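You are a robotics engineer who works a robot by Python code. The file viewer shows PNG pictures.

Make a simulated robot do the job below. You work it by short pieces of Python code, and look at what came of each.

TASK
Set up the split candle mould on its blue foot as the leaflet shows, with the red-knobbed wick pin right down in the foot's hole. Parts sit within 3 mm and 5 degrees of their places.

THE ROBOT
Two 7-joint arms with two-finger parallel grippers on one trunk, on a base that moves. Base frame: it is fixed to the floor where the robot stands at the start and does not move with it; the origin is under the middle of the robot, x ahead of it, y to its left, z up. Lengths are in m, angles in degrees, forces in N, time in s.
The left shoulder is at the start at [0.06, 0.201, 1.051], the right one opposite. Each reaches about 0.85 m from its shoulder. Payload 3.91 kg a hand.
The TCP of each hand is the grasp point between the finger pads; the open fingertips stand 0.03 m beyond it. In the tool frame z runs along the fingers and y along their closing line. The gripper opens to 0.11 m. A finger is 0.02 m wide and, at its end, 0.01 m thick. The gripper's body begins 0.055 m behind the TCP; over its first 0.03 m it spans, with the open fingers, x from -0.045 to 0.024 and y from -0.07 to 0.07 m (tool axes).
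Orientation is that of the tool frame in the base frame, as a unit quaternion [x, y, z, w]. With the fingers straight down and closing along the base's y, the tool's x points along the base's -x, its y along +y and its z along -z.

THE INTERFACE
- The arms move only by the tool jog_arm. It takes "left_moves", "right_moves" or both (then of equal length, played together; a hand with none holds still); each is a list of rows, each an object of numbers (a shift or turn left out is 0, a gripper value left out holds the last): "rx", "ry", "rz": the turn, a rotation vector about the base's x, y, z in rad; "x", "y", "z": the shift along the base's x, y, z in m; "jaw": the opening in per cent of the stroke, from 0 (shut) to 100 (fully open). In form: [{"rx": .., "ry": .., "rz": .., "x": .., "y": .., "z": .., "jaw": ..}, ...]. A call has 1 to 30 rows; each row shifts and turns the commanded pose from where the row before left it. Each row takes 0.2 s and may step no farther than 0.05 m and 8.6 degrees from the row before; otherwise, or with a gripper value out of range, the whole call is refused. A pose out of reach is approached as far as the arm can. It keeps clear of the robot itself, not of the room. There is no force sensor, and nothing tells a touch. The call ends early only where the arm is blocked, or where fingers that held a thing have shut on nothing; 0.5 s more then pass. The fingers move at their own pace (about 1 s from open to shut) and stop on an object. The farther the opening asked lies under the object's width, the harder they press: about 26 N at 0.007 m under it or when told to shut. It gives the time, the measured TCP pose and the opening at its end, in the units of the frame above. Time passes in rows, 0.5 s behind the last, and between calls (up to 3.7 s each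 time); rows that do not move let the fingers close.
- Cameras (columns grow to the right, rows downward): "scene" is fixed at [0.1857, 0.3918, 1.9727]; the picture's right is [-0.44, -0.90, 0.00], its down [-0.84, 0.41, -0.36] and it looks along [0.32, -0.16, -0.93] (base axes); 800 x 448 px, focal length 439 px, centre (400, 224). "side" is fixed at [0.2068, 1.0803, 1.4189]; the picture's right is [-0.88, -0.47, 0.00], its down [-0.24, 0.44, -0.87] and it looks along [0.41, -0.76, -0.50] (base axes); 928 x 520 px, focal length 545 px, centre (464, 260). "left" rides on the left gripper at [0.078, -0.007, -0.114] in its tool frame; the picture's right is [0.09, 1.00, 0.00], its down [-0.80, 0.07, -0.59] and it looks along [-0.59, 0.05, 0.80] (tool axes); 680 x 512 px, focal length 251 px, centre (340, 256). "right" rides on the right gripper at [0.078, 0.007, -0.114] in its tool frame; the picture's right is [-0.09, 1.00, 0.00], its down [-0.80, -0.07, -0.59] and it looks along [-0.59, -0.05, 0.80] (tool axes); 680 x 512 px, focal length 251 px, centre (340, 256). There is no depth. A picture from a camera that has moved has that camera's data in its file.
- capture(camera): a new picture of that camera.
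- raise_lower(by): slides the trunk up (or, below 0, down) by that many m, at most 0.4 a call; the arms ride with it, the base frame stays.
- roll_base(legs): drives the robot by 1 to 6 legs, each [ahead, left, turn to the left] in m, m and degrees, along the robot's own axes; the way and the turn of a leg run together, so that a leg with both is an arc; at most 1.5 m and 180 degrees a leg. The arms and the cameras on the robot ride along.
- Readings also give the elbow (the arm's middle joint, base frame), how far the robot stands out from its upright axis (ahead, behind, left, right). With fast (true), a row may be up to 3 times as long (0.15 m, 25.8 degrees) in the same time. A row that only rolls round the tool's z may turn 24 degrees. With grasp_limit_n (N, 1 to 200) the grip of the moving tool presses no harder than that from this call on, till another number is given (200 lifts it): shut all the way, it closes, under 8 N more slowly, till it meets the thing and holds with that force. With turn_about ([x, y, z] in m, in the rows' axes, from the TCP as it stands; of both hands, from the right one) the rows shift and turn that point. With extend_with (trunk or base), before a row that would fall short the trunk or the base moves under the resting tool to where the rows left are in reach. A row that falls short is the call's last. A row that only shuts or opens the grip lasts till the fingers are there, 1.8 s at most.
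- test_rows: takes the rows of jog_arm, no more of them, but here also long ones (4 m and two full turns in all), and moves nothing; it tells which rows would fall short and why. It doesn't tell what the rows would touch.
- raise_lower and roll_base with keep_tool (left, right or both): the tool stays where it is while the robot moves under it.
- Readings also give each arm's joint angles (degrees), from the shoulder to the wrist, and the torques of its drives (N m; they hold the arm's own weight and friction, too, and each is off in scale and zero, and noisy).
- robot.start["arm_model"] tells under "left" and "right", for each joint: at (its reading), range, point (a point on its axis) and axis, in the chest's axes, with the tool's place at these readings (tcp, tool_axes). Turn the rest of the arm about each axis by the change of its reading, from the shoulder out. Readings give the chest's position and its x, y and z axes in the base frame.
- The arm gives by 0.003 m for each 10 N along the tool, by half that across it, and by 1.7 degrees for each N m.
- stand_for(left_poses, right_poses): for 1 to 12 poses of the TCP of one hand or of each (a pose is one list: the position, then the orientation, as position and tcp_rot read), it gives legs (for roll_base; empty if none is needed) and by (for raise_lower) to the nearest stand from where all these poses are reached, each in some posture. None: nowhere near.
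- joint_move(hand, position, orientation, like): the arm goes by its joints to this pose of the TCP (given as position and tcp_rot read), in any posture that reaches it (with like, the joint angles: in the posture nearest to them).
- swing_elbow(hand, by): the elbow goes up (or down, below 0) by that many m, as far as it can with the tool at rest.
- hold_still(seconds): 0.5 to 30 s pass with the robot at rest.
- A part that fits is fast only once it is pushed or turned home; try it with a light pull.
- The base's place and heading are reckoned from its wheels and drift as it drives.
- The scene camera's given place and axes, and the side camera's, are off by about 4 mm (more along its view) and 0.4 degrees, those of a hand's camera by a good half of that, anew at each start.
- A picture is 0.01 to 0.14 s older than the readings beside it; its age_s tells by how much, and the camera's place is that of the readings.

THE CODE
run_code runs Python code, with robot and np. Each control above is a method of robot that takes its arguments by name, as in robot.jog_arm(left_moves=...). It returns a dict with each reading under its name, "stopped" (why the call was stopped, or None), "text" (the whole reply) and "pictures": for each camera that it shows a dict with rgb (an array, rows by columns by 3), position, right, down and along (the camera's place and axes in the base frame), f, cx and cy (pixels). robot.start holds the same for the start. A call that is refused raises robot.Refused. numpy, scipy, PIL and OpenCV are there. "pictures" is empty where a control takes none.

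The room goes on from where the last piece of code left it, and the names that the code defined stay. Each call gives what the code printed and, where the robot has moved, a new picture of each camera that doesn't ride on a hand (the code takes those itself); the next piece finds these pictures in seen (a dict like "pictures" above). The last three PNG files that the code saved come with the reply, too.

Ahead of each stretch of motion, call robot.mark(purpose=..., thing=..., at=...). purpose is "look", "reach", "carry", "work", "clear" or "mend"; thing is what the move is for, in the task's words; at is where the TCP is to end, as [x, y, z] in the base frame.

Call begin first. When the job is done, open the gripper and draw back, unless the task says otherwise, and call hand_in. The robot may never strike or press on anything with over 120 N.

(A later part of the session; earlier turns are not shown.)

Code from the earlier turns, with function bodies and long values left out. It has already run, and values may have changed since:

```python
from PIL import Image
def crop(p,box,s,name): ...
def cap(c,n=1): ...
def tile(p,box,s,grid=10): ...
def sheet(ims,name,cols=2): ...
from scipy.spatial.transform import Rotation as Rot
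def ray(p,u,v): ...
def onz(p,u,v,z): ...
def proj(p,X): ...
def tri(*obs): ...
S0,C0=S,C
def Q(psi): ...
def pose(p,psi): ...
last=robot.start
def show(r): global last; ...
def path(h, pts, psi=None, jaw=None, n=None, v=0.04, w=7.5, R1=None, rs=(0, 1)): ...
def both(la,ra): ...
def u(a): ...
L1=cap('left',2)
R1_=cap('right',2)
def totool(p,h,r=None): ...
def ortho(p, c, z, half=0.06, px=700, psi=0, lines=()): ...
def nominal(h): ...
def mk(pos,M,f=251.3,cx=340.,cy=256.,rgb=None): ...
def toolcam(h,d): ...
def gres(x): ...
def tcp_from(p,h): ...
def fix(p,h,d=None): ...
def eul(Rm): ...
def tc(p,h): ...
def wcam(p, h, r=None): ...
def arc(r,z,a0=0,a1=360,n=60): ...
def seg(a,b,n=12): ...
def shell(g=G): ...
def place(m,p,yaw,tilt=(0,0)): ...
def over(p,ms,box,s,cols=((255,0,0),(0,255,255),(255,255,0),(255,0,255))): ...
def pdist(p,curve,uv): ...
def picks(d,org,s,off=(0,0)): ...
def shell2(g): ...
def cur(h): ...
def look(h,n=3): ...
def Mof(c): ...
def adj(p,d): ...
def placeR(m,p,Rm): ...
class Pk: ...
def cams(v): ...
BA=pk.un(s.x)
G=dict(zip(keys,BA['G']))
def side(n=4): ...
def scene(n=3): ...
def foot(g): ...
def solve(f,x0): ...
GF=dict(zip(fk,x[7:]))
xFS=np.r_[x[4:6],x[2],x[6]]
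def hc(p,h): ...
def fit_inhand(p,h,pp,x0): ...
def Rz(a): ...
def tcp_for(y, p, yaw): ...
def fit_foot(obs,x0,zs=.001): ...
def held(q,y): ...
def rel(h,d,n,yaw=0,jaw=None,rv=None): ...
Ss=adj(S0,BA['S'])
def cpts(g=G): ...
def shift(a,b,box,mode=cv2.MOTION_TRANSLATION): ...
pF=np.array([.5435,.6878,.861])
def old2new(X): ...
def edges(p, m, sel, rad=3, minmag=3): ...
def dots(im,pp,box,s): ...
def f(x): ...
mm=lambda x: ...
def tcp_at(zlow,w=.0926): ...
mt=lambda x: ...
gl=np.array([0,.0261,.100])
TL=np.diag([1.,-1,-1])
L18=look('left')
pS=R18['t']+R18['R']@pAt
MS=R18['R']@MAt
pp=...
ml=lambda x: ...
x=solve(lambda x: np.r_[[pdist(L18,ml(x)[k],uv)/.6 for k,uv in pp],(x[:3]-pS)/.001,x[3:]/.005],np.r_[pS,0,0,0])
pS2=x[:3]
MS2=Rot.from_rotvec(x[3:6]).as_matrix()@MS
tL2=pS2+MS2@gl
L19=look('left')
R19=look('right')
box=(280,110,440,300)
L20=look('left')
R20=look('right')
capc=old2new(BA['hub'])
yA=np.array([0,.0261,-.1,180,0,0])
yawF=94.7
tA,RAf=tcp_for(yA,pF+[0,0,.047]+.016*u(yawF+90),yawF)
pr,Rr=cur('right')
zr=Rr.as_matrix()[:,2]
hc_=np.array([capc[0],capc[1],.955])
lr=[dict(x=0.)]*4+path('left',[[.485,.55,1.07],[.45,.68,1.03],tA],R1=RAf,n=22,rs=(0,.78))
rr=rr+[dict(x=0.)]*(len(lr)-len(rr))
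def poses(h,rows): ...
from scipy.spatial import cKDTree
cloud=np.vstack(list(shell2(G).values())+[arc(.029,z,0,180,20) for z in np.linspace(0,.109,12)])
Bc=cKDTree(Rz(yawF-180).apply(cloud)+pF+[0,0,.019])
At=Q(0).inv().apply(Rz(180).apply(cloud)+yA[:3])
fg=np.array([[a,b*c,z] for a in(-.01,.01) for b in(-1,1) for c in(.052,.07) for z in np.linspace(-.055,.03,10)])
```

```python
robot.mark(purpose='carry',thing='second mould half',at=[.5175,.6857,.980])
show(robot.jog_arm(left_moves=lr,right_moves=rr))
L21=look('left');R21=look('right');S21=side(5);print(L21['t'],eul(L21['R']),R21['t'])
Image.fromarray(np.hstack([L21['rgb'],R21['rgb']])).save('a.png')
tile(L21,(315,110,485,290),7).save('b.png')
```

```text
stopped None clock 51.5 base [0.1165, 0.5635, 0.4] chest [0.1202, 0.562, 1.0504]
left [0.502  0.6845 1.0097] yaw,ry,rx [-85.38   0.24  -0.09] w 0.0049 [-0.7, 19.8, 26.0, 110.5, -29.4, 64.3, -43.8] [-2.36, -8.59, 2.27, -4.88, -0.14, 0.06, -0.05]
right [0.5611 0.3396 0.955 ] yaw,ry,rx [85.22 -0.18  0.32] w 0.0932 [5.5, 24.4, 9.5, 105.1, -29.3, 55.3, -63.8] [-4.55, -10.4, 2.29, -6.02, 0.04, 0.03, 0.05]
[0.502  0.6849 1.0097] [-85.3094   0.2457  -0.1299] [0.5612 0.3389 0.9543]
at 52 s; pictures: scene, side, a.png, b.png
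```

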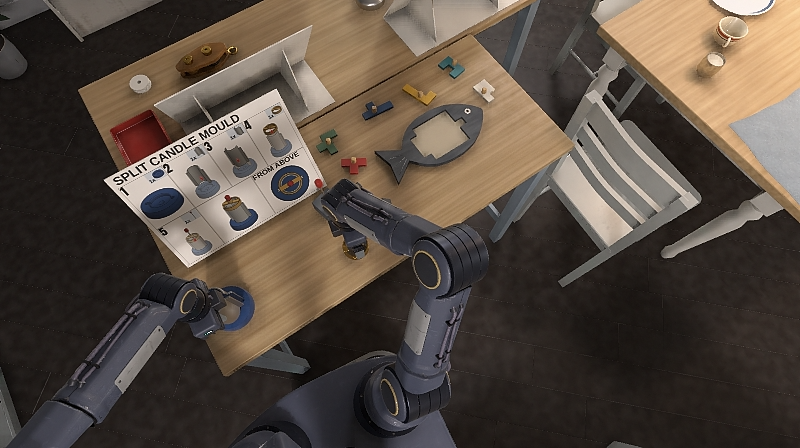

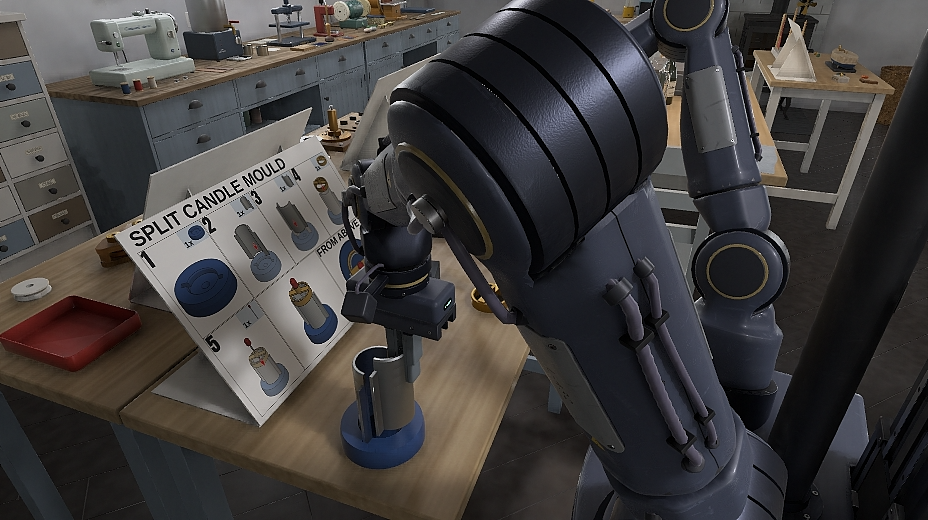

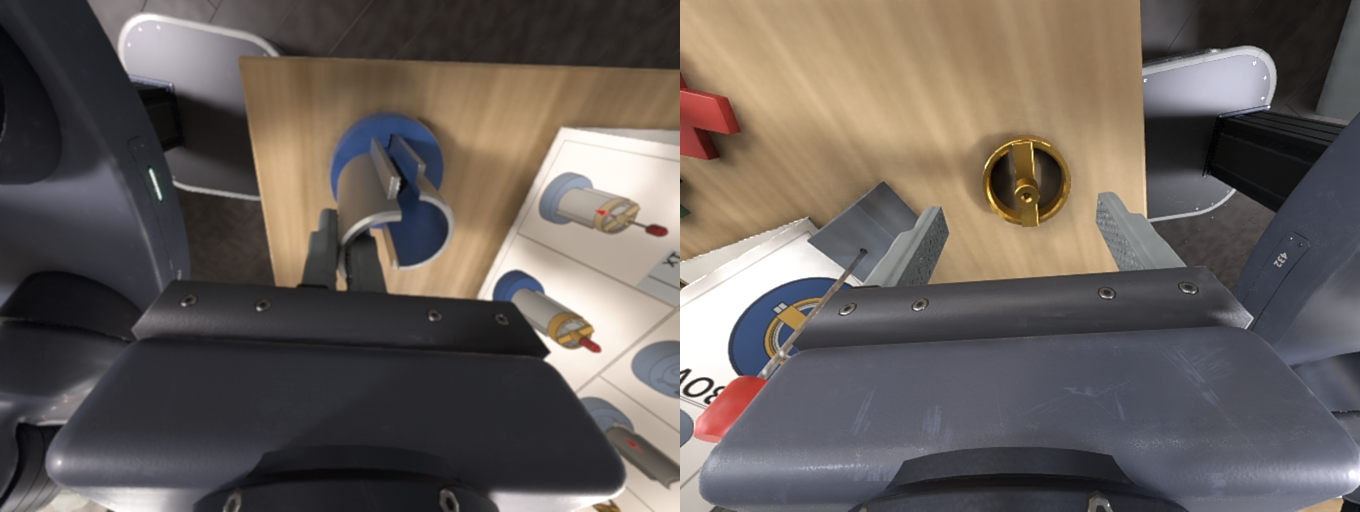

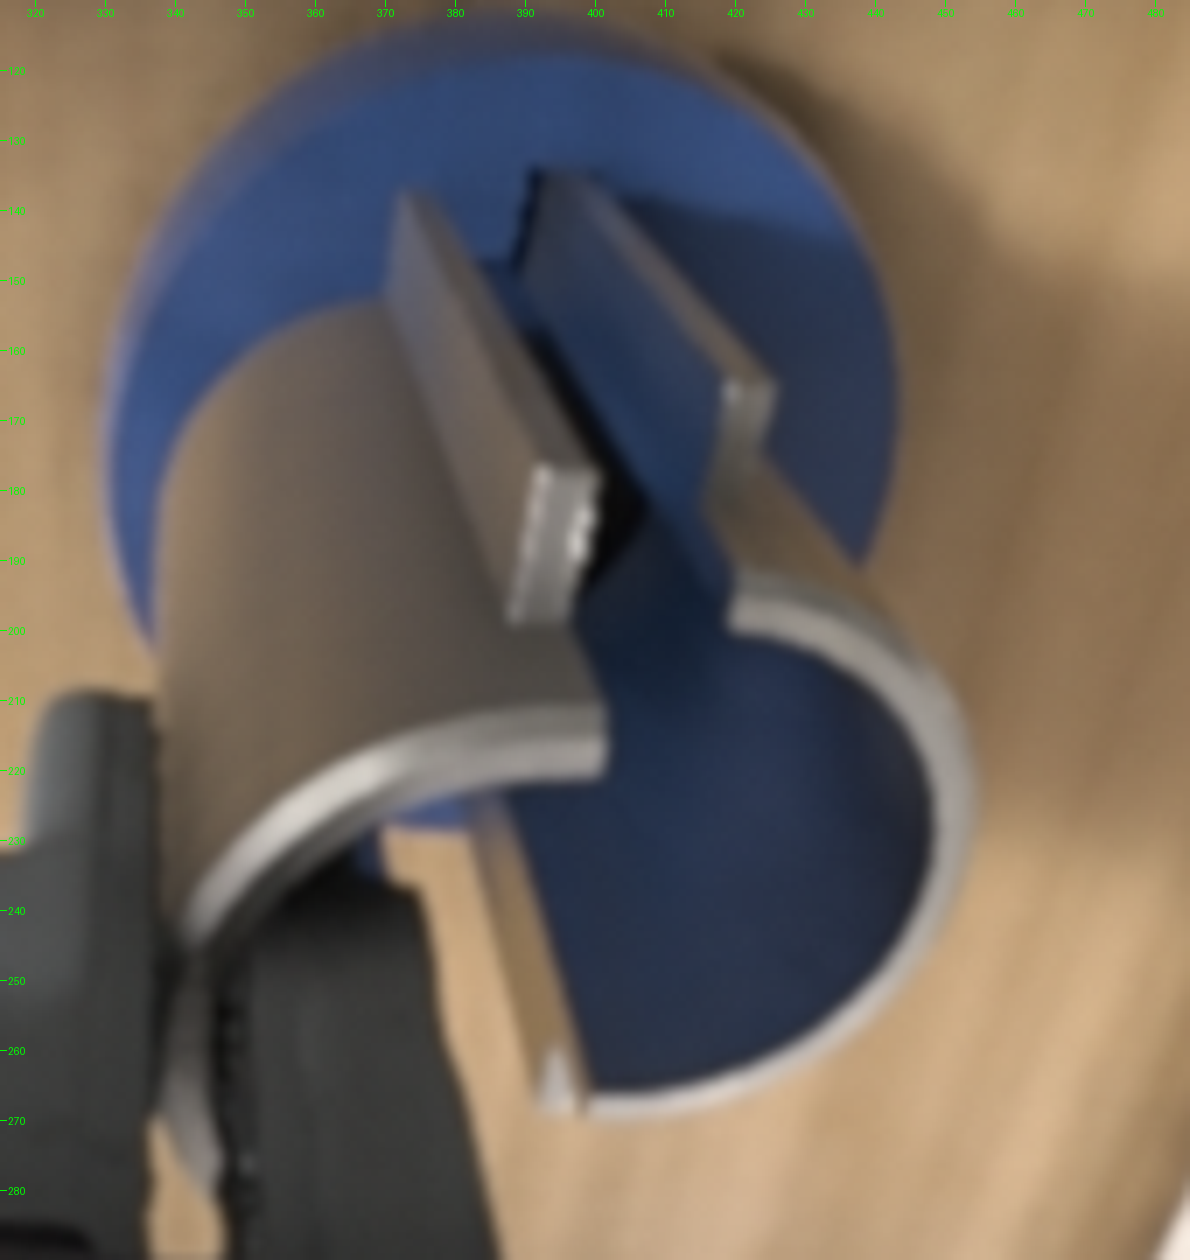

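```python
o_=((315,110),7)
hA=picks(dict(ti=[(590,778),(500,783),(400,812),(300,880),(235,965),(212,1060),(220,1150)],toc=[(590,705),(480,712),(380,748),(280,815),(200,900)],bo=[(365,298),(290,322),(220,378),(175,450)],endf=[(606,745)],ft0f=[(598,490),(571,615)],ft1f=[(532,480),(508,612)],ftef=[(568,466)],fbef=[(415,187)],fb1f=[(397,205),(385,285)],fv0f=[(450,222),(520,340),(585,450)]),*o_)
bB=picks(dict(ti=[(740,633),(820,655),(890,715),(932,810),(905,930),(830,1015),(730,1070),(610,1093)],vif=[(590,1095),(550,950),(505,810)],ft1n=[(778,390),(765,445)],ften=[(750,377)],fv1n=[(620,195),(760,362)],fv0f=[(538,1095),(500,950),(472,845)],endn=[(730,612)]),*o_)
fF=picks(dict(top=[(560,48),(400,85),(250,180),(150,310),(110,450),(130,590),(700,75),(830,190),(898,390),(875,530),(420,829)],nen=[(555,167)],nmn=[(527,180),(510,255)],mouth=[(490,258)]),*o_)
yA=fit_inhand(L21,'left',hA,yA)
xB2=solve(lambda x: np.r_[[pdist(L21,place(shell2(G),x[:3],x[3])[k],uv)/.5 for k,uv in bB]],np.r_[pF+[0,0,.019],-85.3])
xF2=fit_foot([(L21,fF)],np.r_[pF,-85.3])
p,Rs_=held(L21,yA);print('A',p,Rs_.as_euler('zyx',degrees=True),'rel B',Rz(xB2[3]).inv().apply(p-xB2[:3]),'rel foot',Rz(xF2[3]).inv().apply(p-xF2[:3]))
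ms=[placeR(shell2(G),p,Rs_.as_matrix()),place(foot(GF),xF2[:3],xF2[3]),place(shell2(G),xB2[:3],xB2[3])]
S21a=adj(S21,np.r_[xF2[:3]-xFS[:3],0,0,0])
sheet([over(L21,ms,(315,110,485,290),5),over(S21a,ms,(330,335,440,475),6.5)],'a.png')
```

```text
fit [ -0.0006   0.0264  -0.0984 182.2242   0.0224   0.2822] chi2 14.2 30
 sd [0.0003 0.0002 0.0009 0.3661 0.1288 0.1762]
fit [  0.5448   0.6874   0.8782 -85.1583] chi2 32.4 20
 sd [0.0003 0.0003 0.0006 0.2268]
fit [  0.5443   0.6891   0.8602 -84.4057  -0.0002  -0.0002] chi2 16.1 18
 sd [0.0003 0.0003 0.0008 0.7062 0.0002 0.0003]
A [0.5278 0.6874 0.9111] [96.916   0.2339 -0.4127] rel B [-0.0015 -0.0169  0.033 ] rel foot [ 0.     -0.0165  0.0509]
at 52 s; pictures: a.png
```

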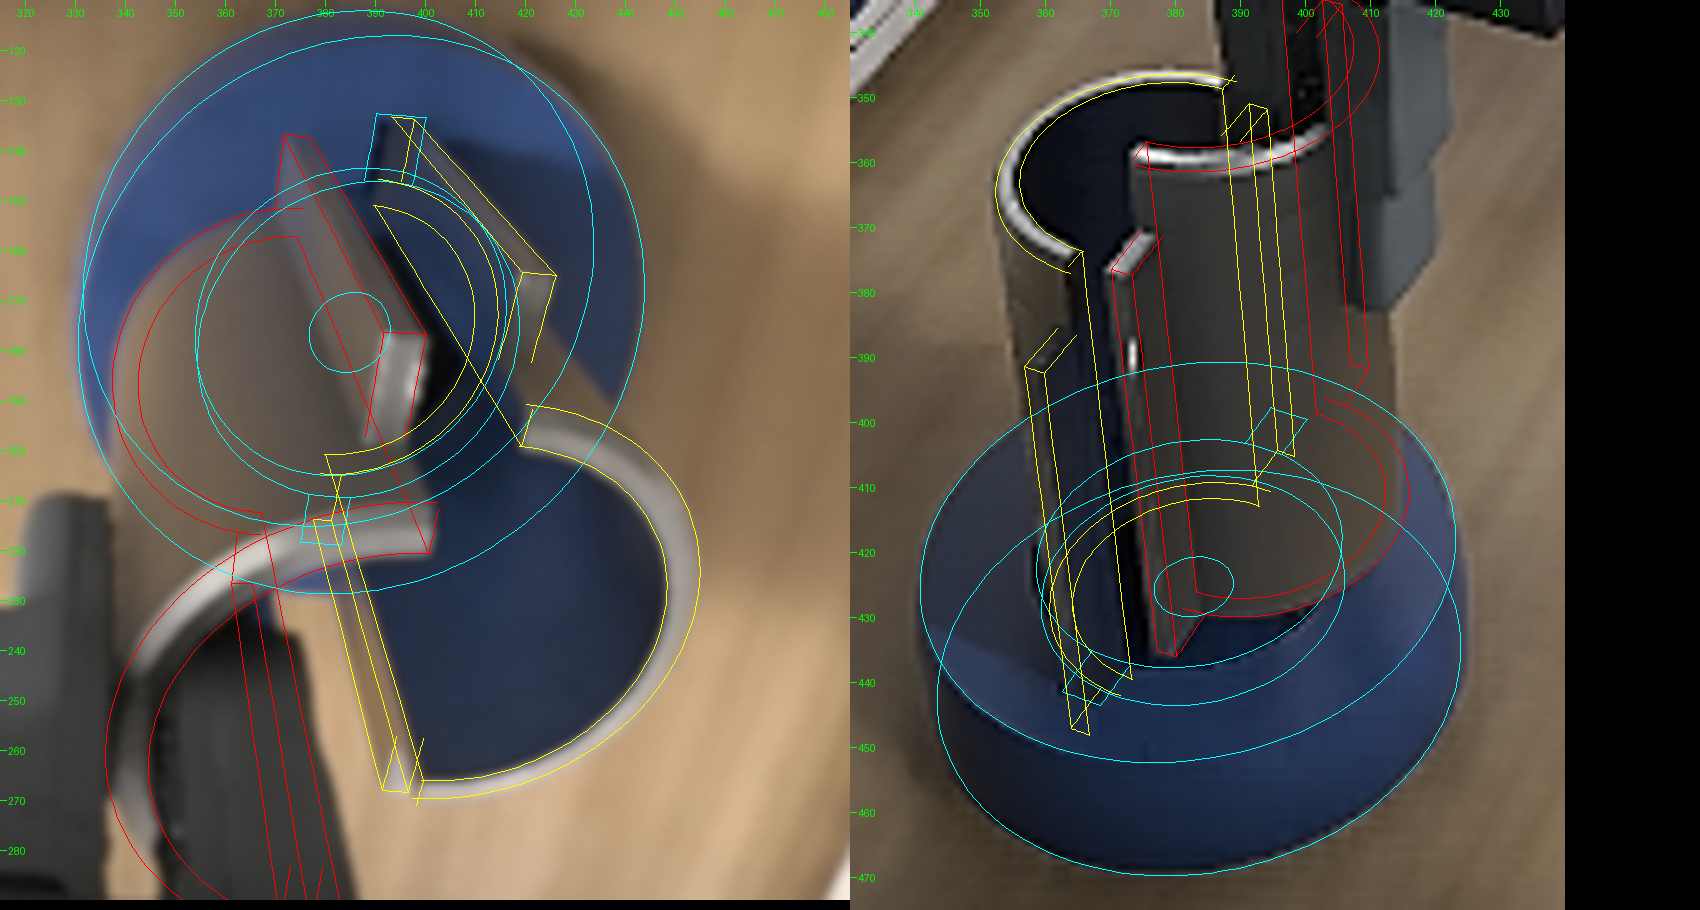

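```python
cF=np.array([.5445,.6884,.8605]);yawF=94.85
def tcp_for2(y,p,yaw,lean):
    Ry=Rz(y[3])*Rot.from_rotvec(np.radians([y[4],y[5],0])); Rh=Rz(yaw)*Rot.from_euler('x',-lean,degrees=True)*Ry.inv()
    return np.array(p)-Rh.apply(y[:3]),Rh*Q(0)
t1,Rq=tcp_for2(yA,cF+[0,0,.0365]+.0012*u(yawF+90),yawF,0.7);print(t1)
show(robot.jog_arm(left_moves=path('left',[t1],R1=Rq,n=9,rs=(0,.6))))
L22=look('left');S22=adj(side(5),np.r_[xF2[:3]-xFS[:3],0,0,0]);print(L22['t'],eul(L22['R']))
p,Rs_=held(L22,yA);print('A',p,Rs_.as_euler('zyx',degrees=True),'rel B',Rz(xB2[3]).inv().apply(p-xB2[:3]))
sheet([tile(L22,(300,105,460,295),6),tile(S22,(335,335,430,465),7.5)],'a.png')
```

```text
[0.5158 0.6859 0.9951]
stopped None clock 53.6 base [0.1165, 0.5635, 0.4] chest [0.1203, 0.562, 1.0504]
left [0.515  0.6865 0.9932] yaw,ry,rx [-87.24  -0.72   0.42] w 0.0049 [-0.6, 22.6, 25.0, 109.8, -32.4, 62.0, -44.7] [-2.75, -9.23, 2.45, -4.62, -0.07, -0.02, -0.05]
right [0.5612 0.3396 0.9549] yaw,ry,rx [85.22 -0.18  0.32] w 0.0932 [5.5, 24.4, 9.5, 105.1, -29.3, 55.3, -63.8] [-4.61, -10.35, 2.16, -5.97, 0.07, 0.01, 0.09]
[0.5159 0.6861 0.9937] [-87.2352  -0.7354   0.3885]
A [0.5435 0.6886 0.8957] [94.9854 -0.7377  0.1054] rel B [-0.0013 -0.0012  0.0175]
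at 54 s; pictures: scene, side, a.png
```

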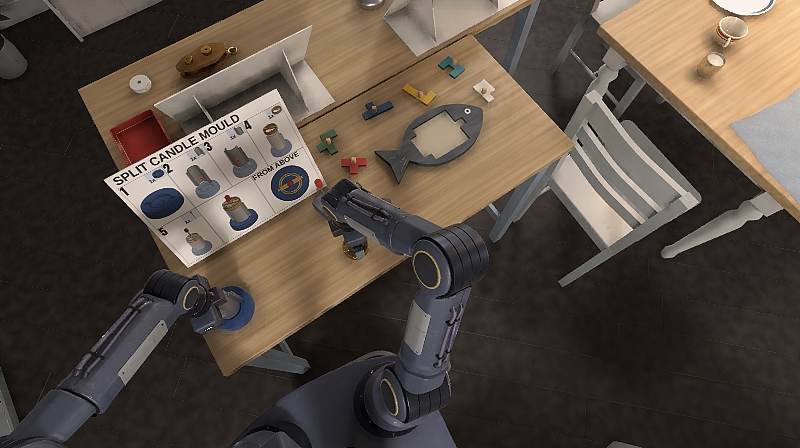

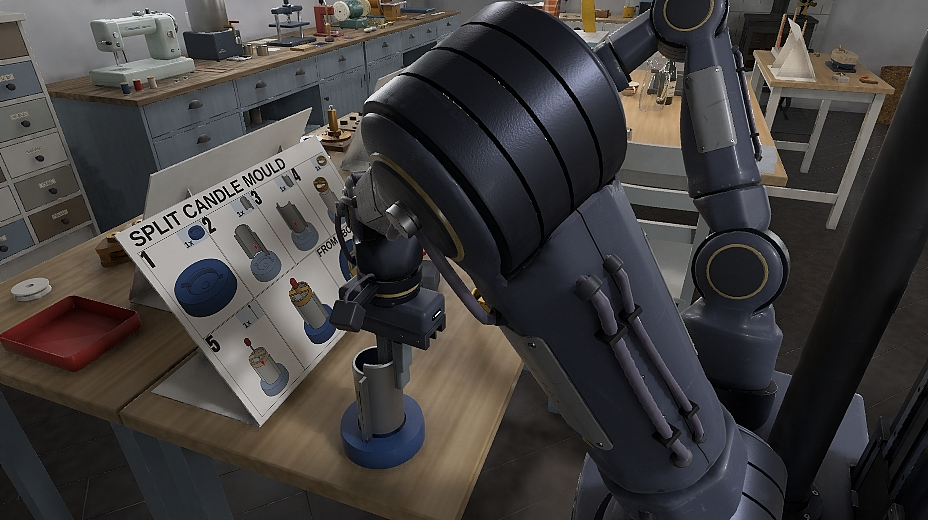

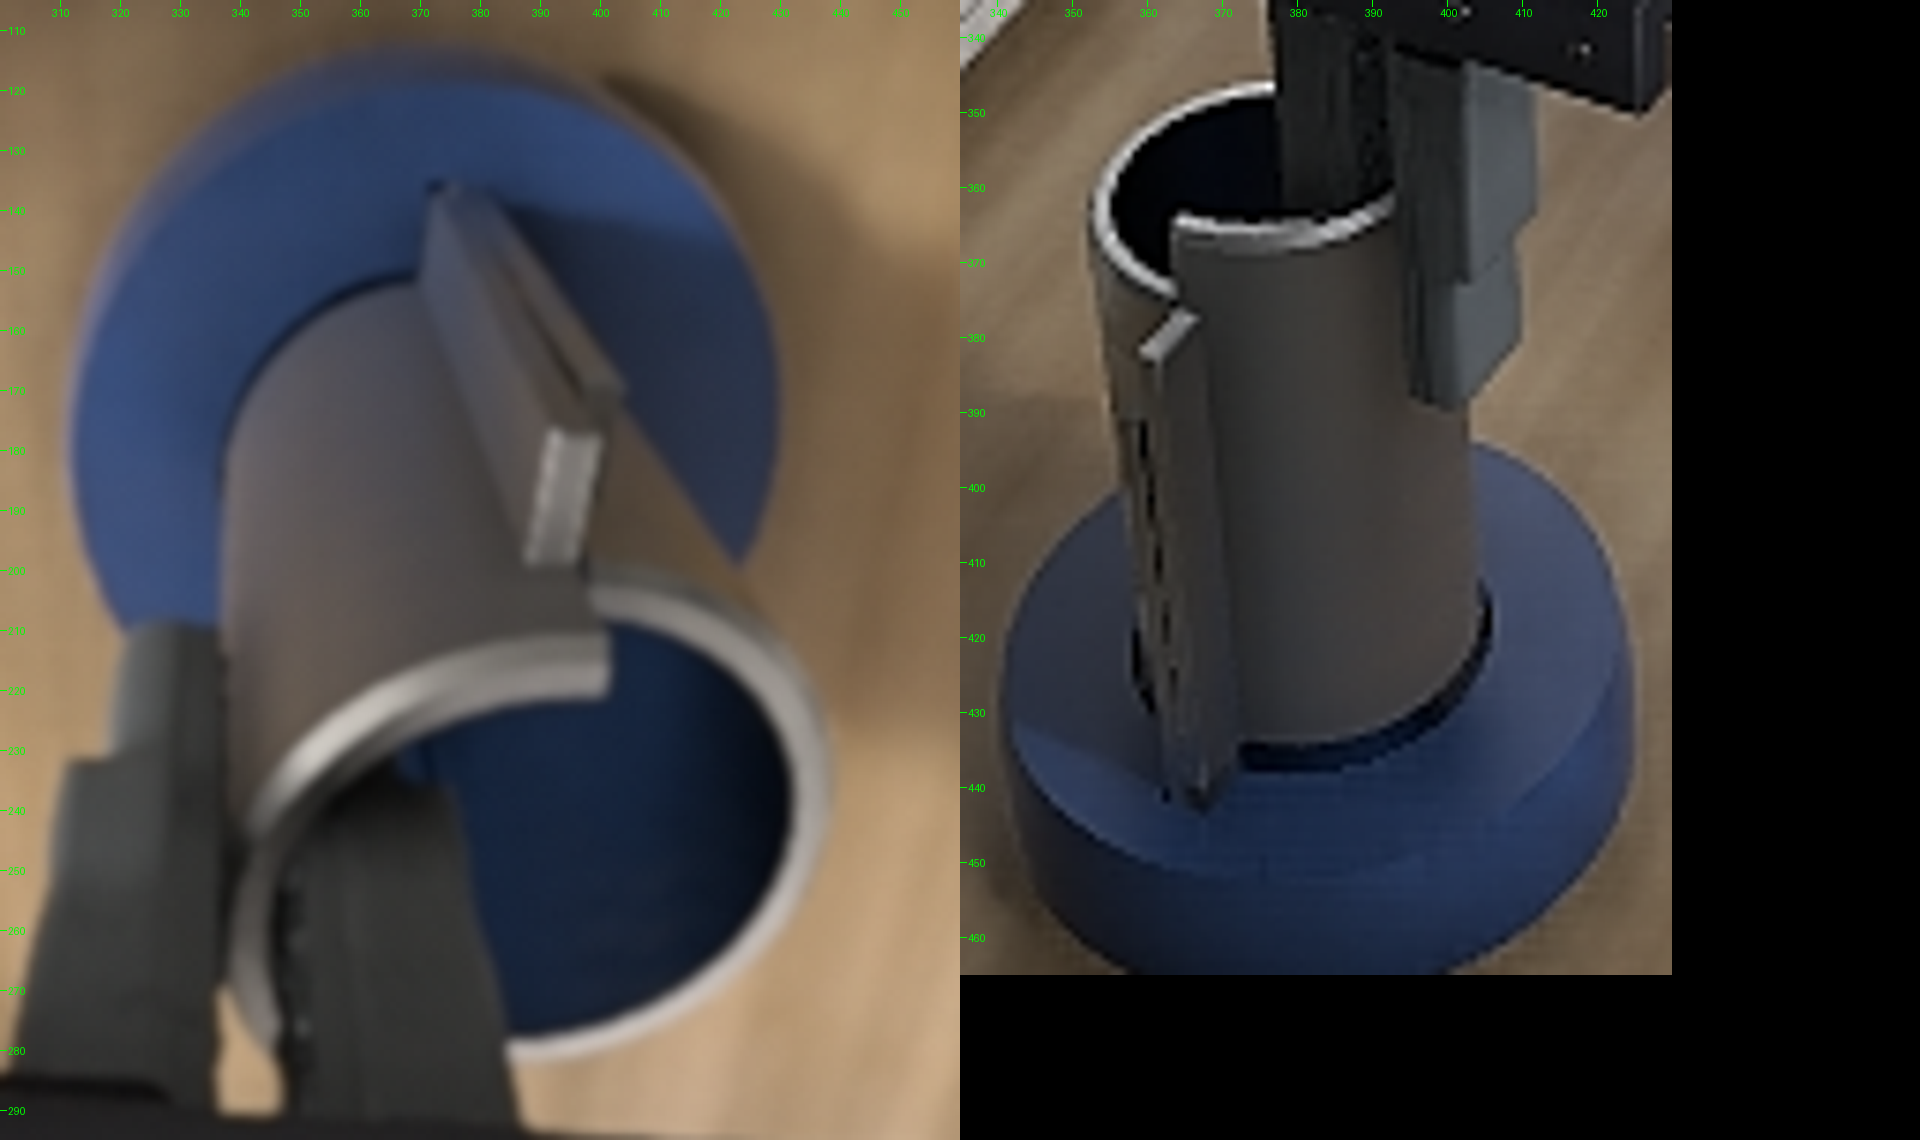

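```python
print('B moved',shift(S21,S22,(350,345,362,372)))
show(robot.jog_arm(left_moves=[dict(x=.0004,z=-.0007),dict(x=.0002,z=-.0014),dict(z=-.002),dict(z=-.002),dict(z=-.002)]))
L23=look('left');S23=side(5);print(L23['t'],eul(L23['R']))
sheet([tile(L23,(300,105,460,295),4.5),tile(S23,(335,335,430,465),6.5)],'a.png')
```

```text
B moved (array([0.0545, 0.0138], dtype=float32), 0.999)
stopped None clock 55.1 base [0.1165, 0.5635, 0.4] chest [0.1203, 0.562, 1.0504]
left [0.5161 0.6862 0.9861] yaw,ry,rx [-87.24  -0.96   0.35] w 0.0049 [-0.5, 23.3, 24.5, 110.6, -33.2, 60.4, -44.2] [-2.7, -9.02, 2.58, -4.53, 0.02, 0.34, -0.08]
right [0.5612 0.3395 0.9549] yaw,ry,rx [85.22 -0.18  0.32] w 0.0932 [5.5, 24.4, 9.5, 105.1, -29.3, 55.3, -63.8] [-4.54, -10.75, 2.21, -5.71, 0.06, -0.02, 0.06]
[0.5153 0.6864 0.9865] [-87.2428  -0.945    0.3288]
at 55 s; pictures: scene, side, a.png
```

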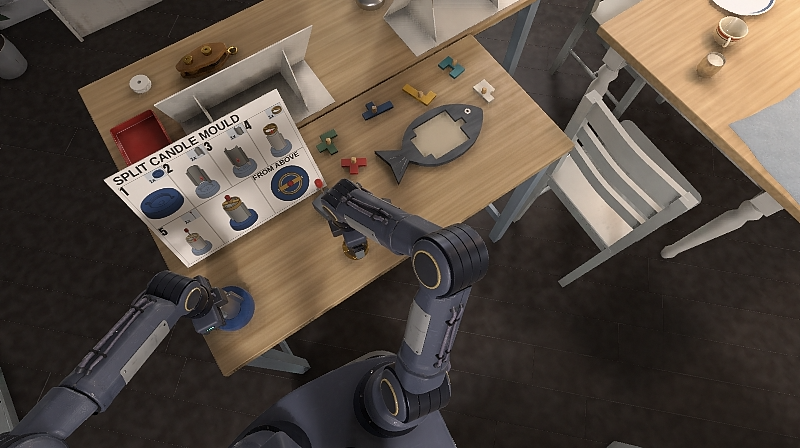

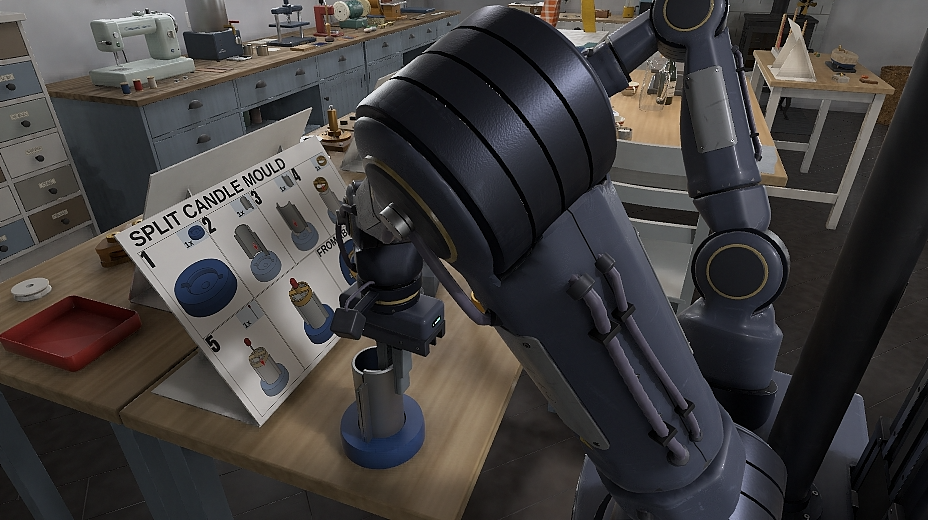

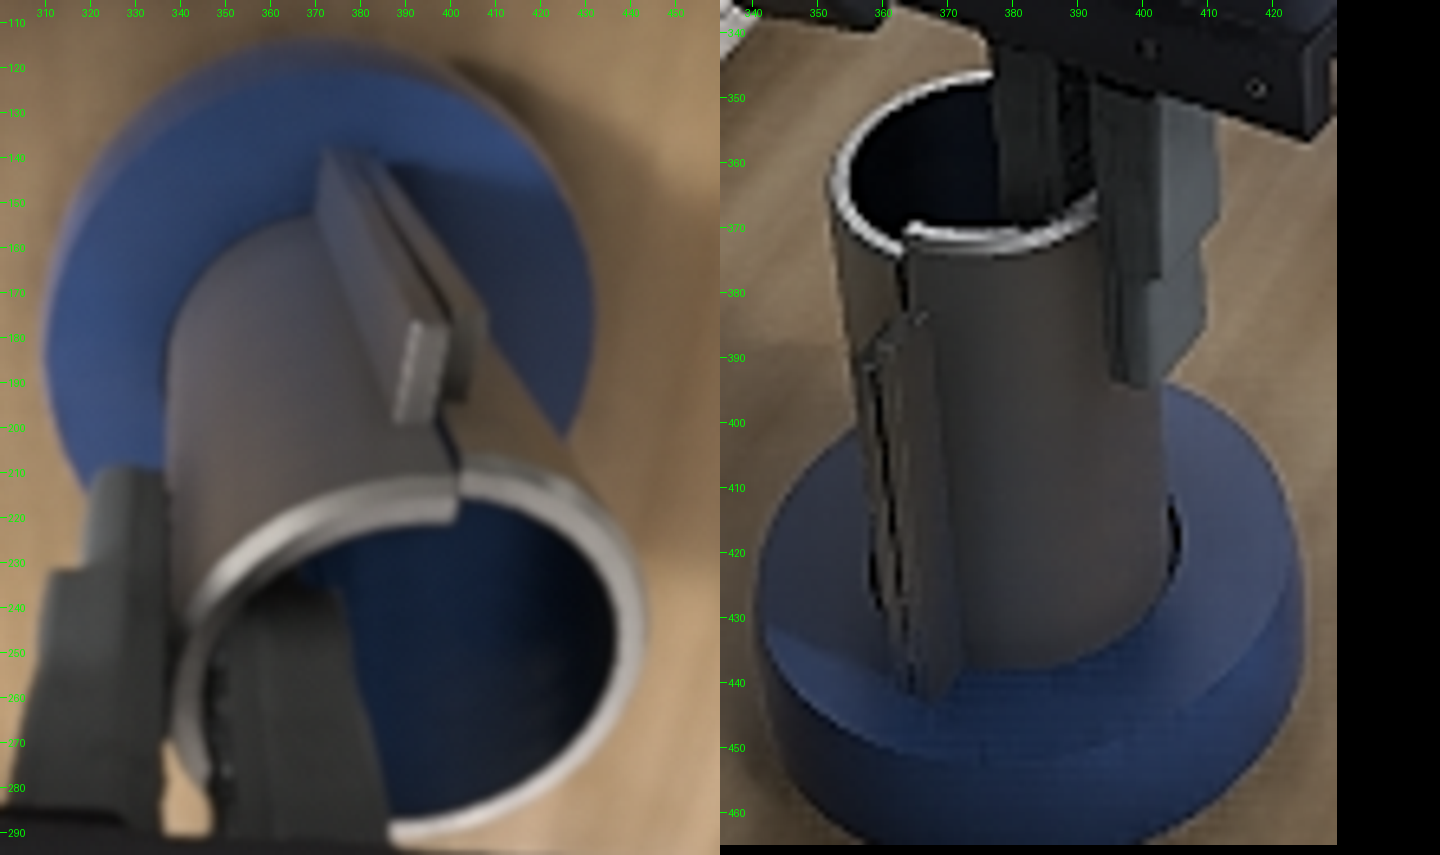

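```python
ry=np.radians(.75)/3
show(robot.jog_arm(left_moves=[dict(x=.0004,z=-.002,ry=ry)]*3+[dict(z=-.002),dict(z=-.0012),dict(z=-.0006)]))
L24=look('left');S24=side(5);print(L24['t'],eul(L24['R']))
sheet([tile(L24,(300,105,460,295),4.5),tile(S24,(335,335,430,465),6.5)],'a.png')
R24=look('right');tile(R24,(292,125,402,235),10).save('b.png')
```

```text
stopped None clock 56.4 base [0.1165, 0.5635, 0.4] chest [0.1191, 0.5628, 1.0521]
left [0.5181 0.6863 0.9789] yaw,ry,rx [-87.16   0.09   0.24] w 0.0049 [-0.2, 24.7, 24.2, 110.0, -33.2, 60.4, -44.5] [-2.42, -7.22, 2.15, -3.04, 0.31, -0.12, -0.12]
right [0.5608 0.3398 0.955 ] yaw,ry,rx [85.22 -0.18  0.32] w 0.0932 [5.5, 24.5, 9.5, 105.1, -29.3, 55.3, -63.8] [-4.4, -9.94, 2.09, -6.09, 0.02, -0.03, 0.06]
[0.5178 0.6862 0.9788] [-87.1571   0.0897   0.19  ]
at 56 s; pictures: scene, side, a.png, b.png
```

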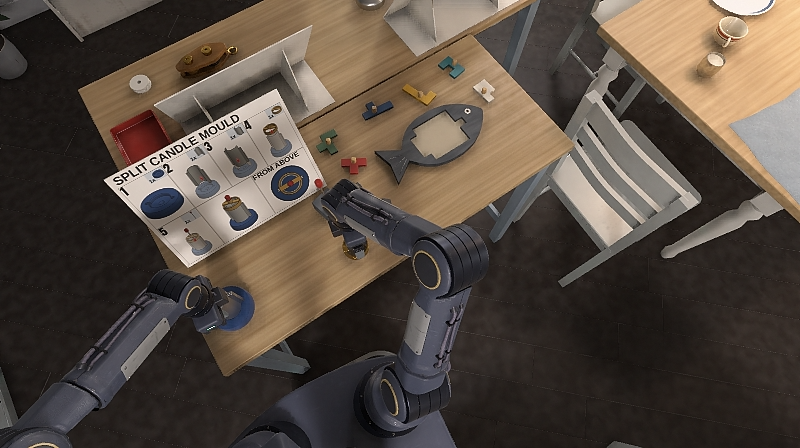

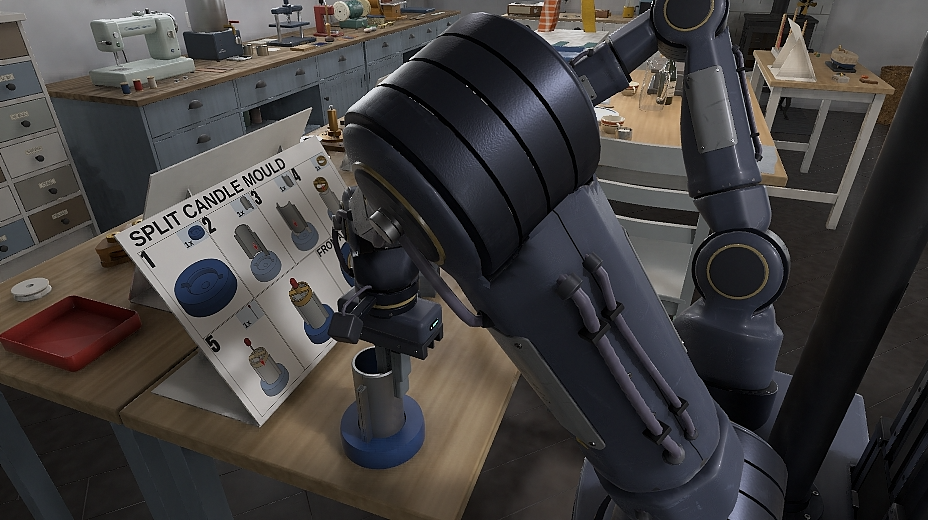

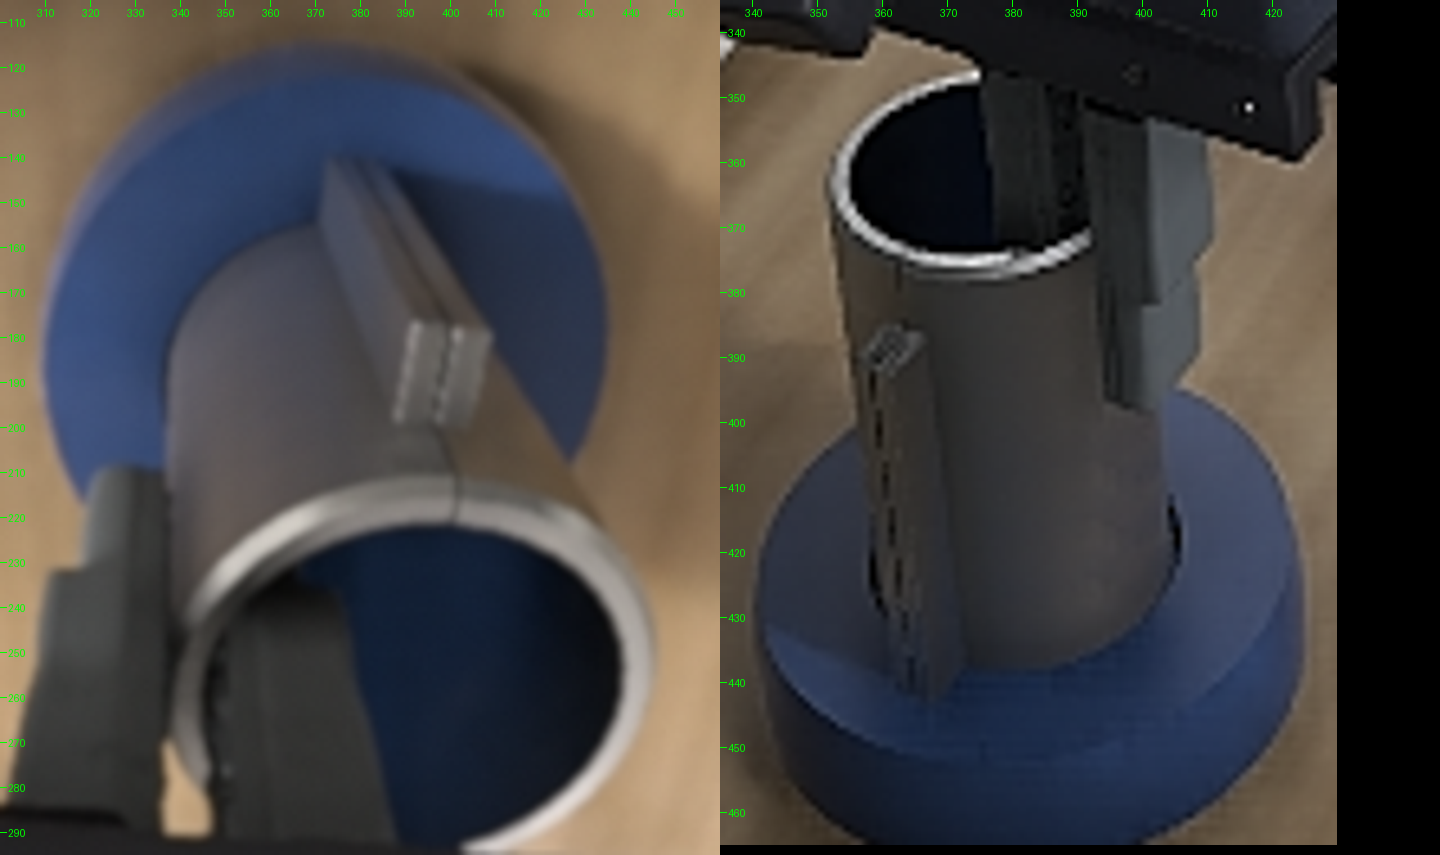

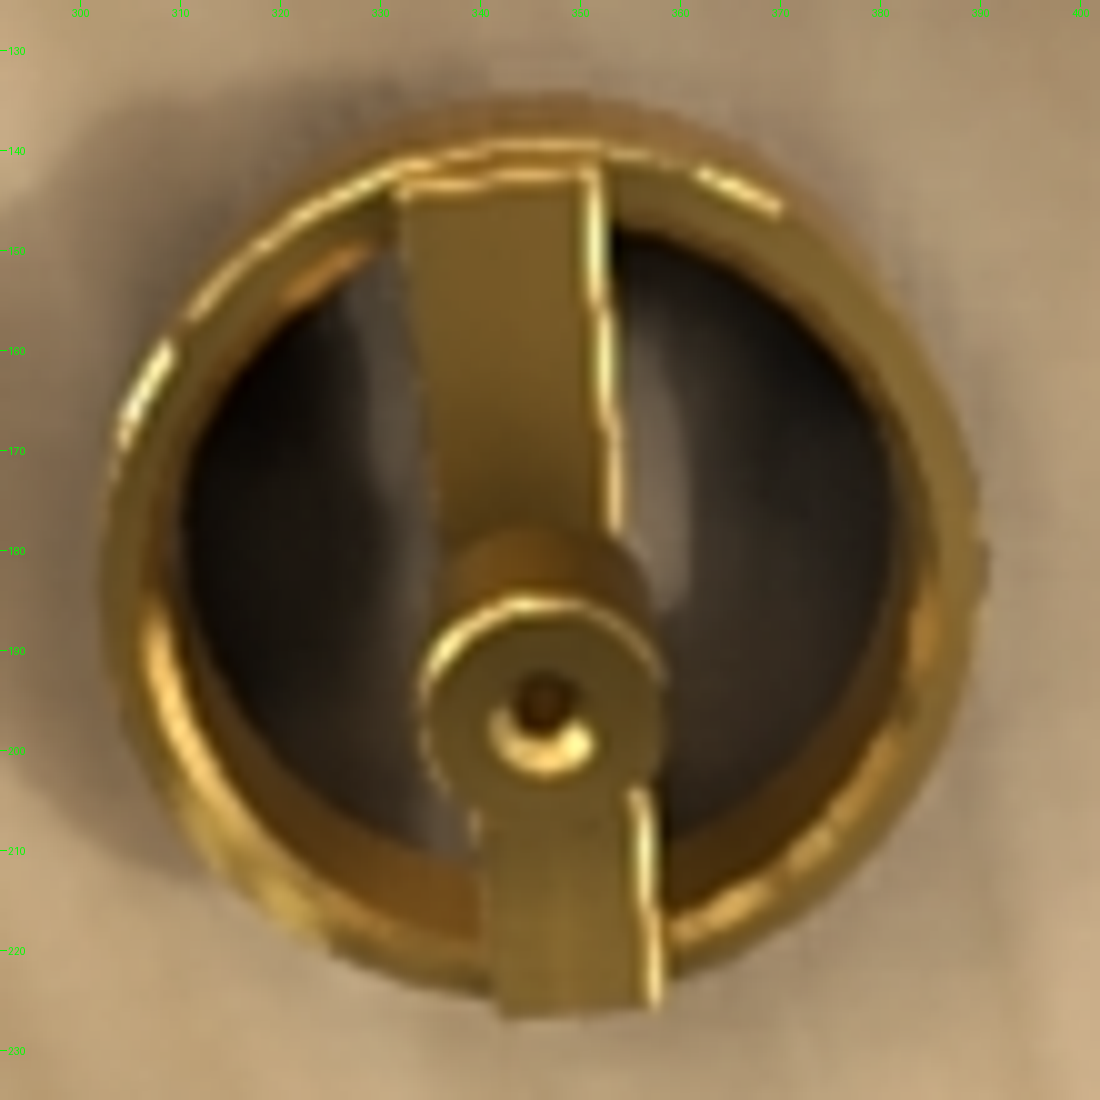

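```python
GC=dict(R=.034,H=.018,bw=.007,bl=.033,Hb=.022,rh=.009,Hh=.036,rm=.004)
def capm(g):
    m=dict(bot=arc(g['R'],0,n=90),top=arc(g['R'],g['H'],n=90),hub=arc(g['rh'],g['Hh']),mouth=arc(g['rm'],g['Hh']))
    for s,n in((-1,'n'),(1,'f')): m['be'+n]=seg([s*g['bl'],-g['bw'],g['Hb']],[s*g['bl'],g['bw'],g['Hb']])
    for s,n in((-1,'m'),(1,'p')): m['b'+n]=seg([-g['bl'],s*g['bw'],g['Hb']],[g['bl'],s*g['bw'],g['Hb']])
    return m
cR=picks(dict(bot=[(540,90),(680,115),(800,200)],top=[(545,140),(300,207),(160,345),(100,560),(130,740),(230,885),(400,985),(720,965),(880,830),(970,660),(985,540)],ben=[(420,183),(580,168)],bef=[(520,1020),(650,1012)],bm=[(400,200),(440,520),(485,850),(499,1000)],bp=[(602,200),(625,510),(653,800),(664,990)],hub=[(540,595),(420,700),(665,700),(460,790),(450,625),(635,630)],mouth=[(490,725),(597,720),(545,777),(543,672)]),(292,125),10)
cS=picks(dict(bot=[(930,657),(850,640),(1010,635)],top=[(803,545),(1047,550),(930,610)],bef=[(865,587)],ben=[(990,476)],bm=[(868,557)],bp=[(905,568)],hub=[(927,466),(897,483),(957,484),(927,501)]),(455,210),6.4,(700,0))
ck=list(GC)
def f(x):
    m=capm(dict(zip(ck,x[7:])));a=place(m,x[:3],x[3]);b=place(m,[x[4],x[5],x[2]],x[6])
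    return np.r_[[pdist(R24,a[k],uv)/.5 for k,uv in cR],[pdist(Ss,b[k],uv)/.5 for k,uv in cS],(x[2]-.8608)/.0007]
x=solve(f,np.r_[.56,.34,.861,85,.554,.3365,85,[GC[k] for k in ck]])
GC=dict(zip(ck,x[7:]));xC=x[:4]
sheet([over(R24,[place(capm(GC),xC[:3],xC[3])],(292,125,402,235),6),over(Ss,[place(capm(GC),[x[4],x[5],x[2]],x[6])],(460,268,520,328),11)],'a.png')
```

```text
fit [ 0.5567  0.3417  0.8609 86.3846  0.5548  0.3346 85.0351  0.0346  0.0147  0.0069  0.0335  0.0193  0.009   0.034   0.004 ] chi2 43.3 51
 sd [0.0001 0.0004 0.0007 0.3136 0.0007 0.0013 2.6738 0.0002 0.0009 0.0001 0.0003 0.0008 0.0002 0.0007 0.0002]
at 56 s; pictures: a.png
```

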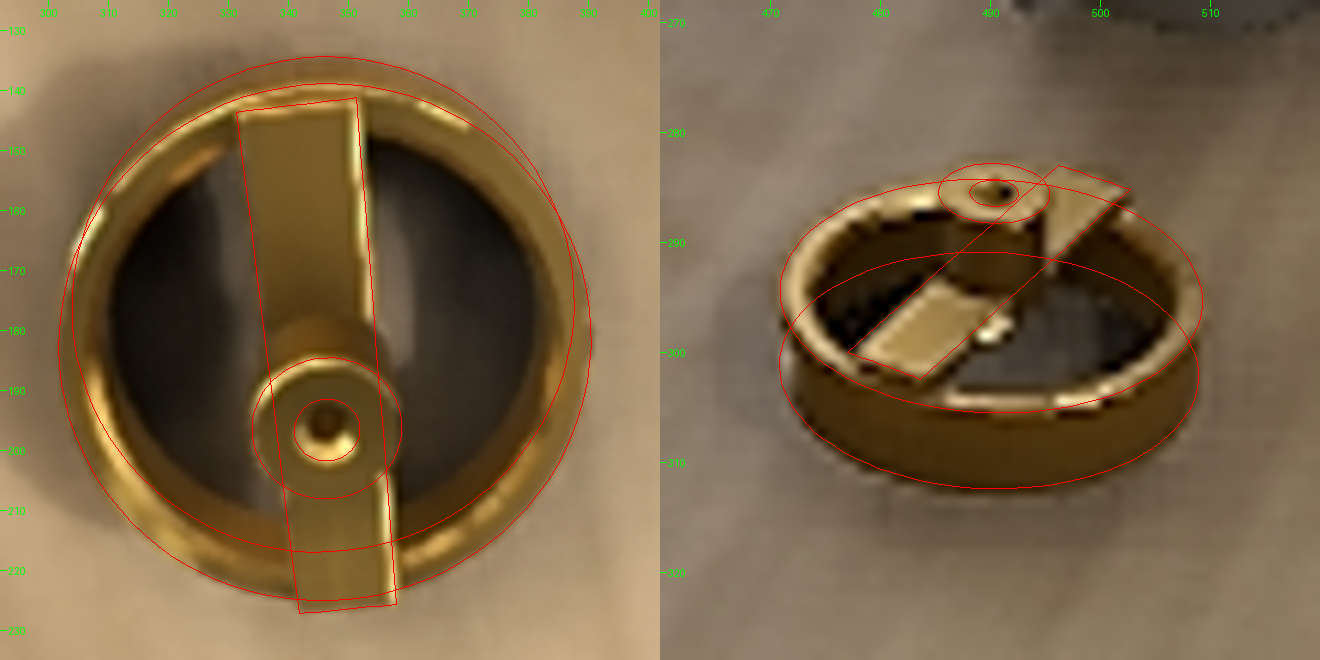

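```python
robot.mark(purpose='clear',thing='second mould half',at=[.518,.686,1.04])
show(robot.jog_arm(left_moves=[dict(jaw=28)]))
look('left',1);look('right',1)
gC=np.array([xC[0],xC[1],.8935])
robot.mark(purpose='reach',thing='brass cap of the mould',at=gC.tolist())
show(robot.jog_arm(left_moves=rel('left',[0,0,.062],12),right_moves=path('right',[gC+[0,0,.035],gC],psi=xC[3],n=12,rs=(0,.6))))
L25=look('left');R25=look('right');print(R25['t'])
sheet([tile(L25,(290,100,460,270),4),over(R25,[place(capm(GC),xC[:3],xC[3])],(245,130,435,300),4)],'a.png')
```

```text
stopped None clock 57.4 base [0.1165, 0.5635, 0.4] chest [0.1195, 0.5626, 1.0519]
left [0.5184 0.6858 0.9756] yaw,ry,rx [-87.16   0.17   0.16] w 0.0311 [-0.1, 24.9, 24.0, 110.3, -33.4, 60.0, -44.4] [-2.96, -9.59, 2.5, -3.89, -0.02, 0.06, -0.03]
right [0.5611 0.3395 0.9551] yaw,ry,rx [85.22 -0.18  0.32] w 0.0932 [5.5, 24.4, 9.6, 105.1, -29.3, 55.3, -63.8] [-4.59, -10.49, 2.07, -5.53, 0.03, -0.03, 0.07]
stopped None clock 60.1 base [0.1165, 0.5635, 0.4] chest [0.1196, 0.5626, 1.0519]
left [0.5185 0.6865 1.0378] yaw,ry,rx [-87.16   0.09   0.24] w 0.0311 [-1.2, 19.6, 26.4, 104.6, -28.3, 70.0, -47.9] [-2.78, -8.6, 2.36, -4.51, -0.04, 0.08, -0.03]
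right [0.5573 0.3425 0.8935] yaw,ry,rx [86.35  0.09 -0.24] w 0.0932 [5.8, 31.2, 6.8, 108.5, -34.1, 45.9, -60.6] [-4.58, -11.05, 1.96, -4.83, -0.04, -0.08, 0.09]
[0.5569 0.3423 0.8929]
at 60 s; pictures: scene, side, a.png
```

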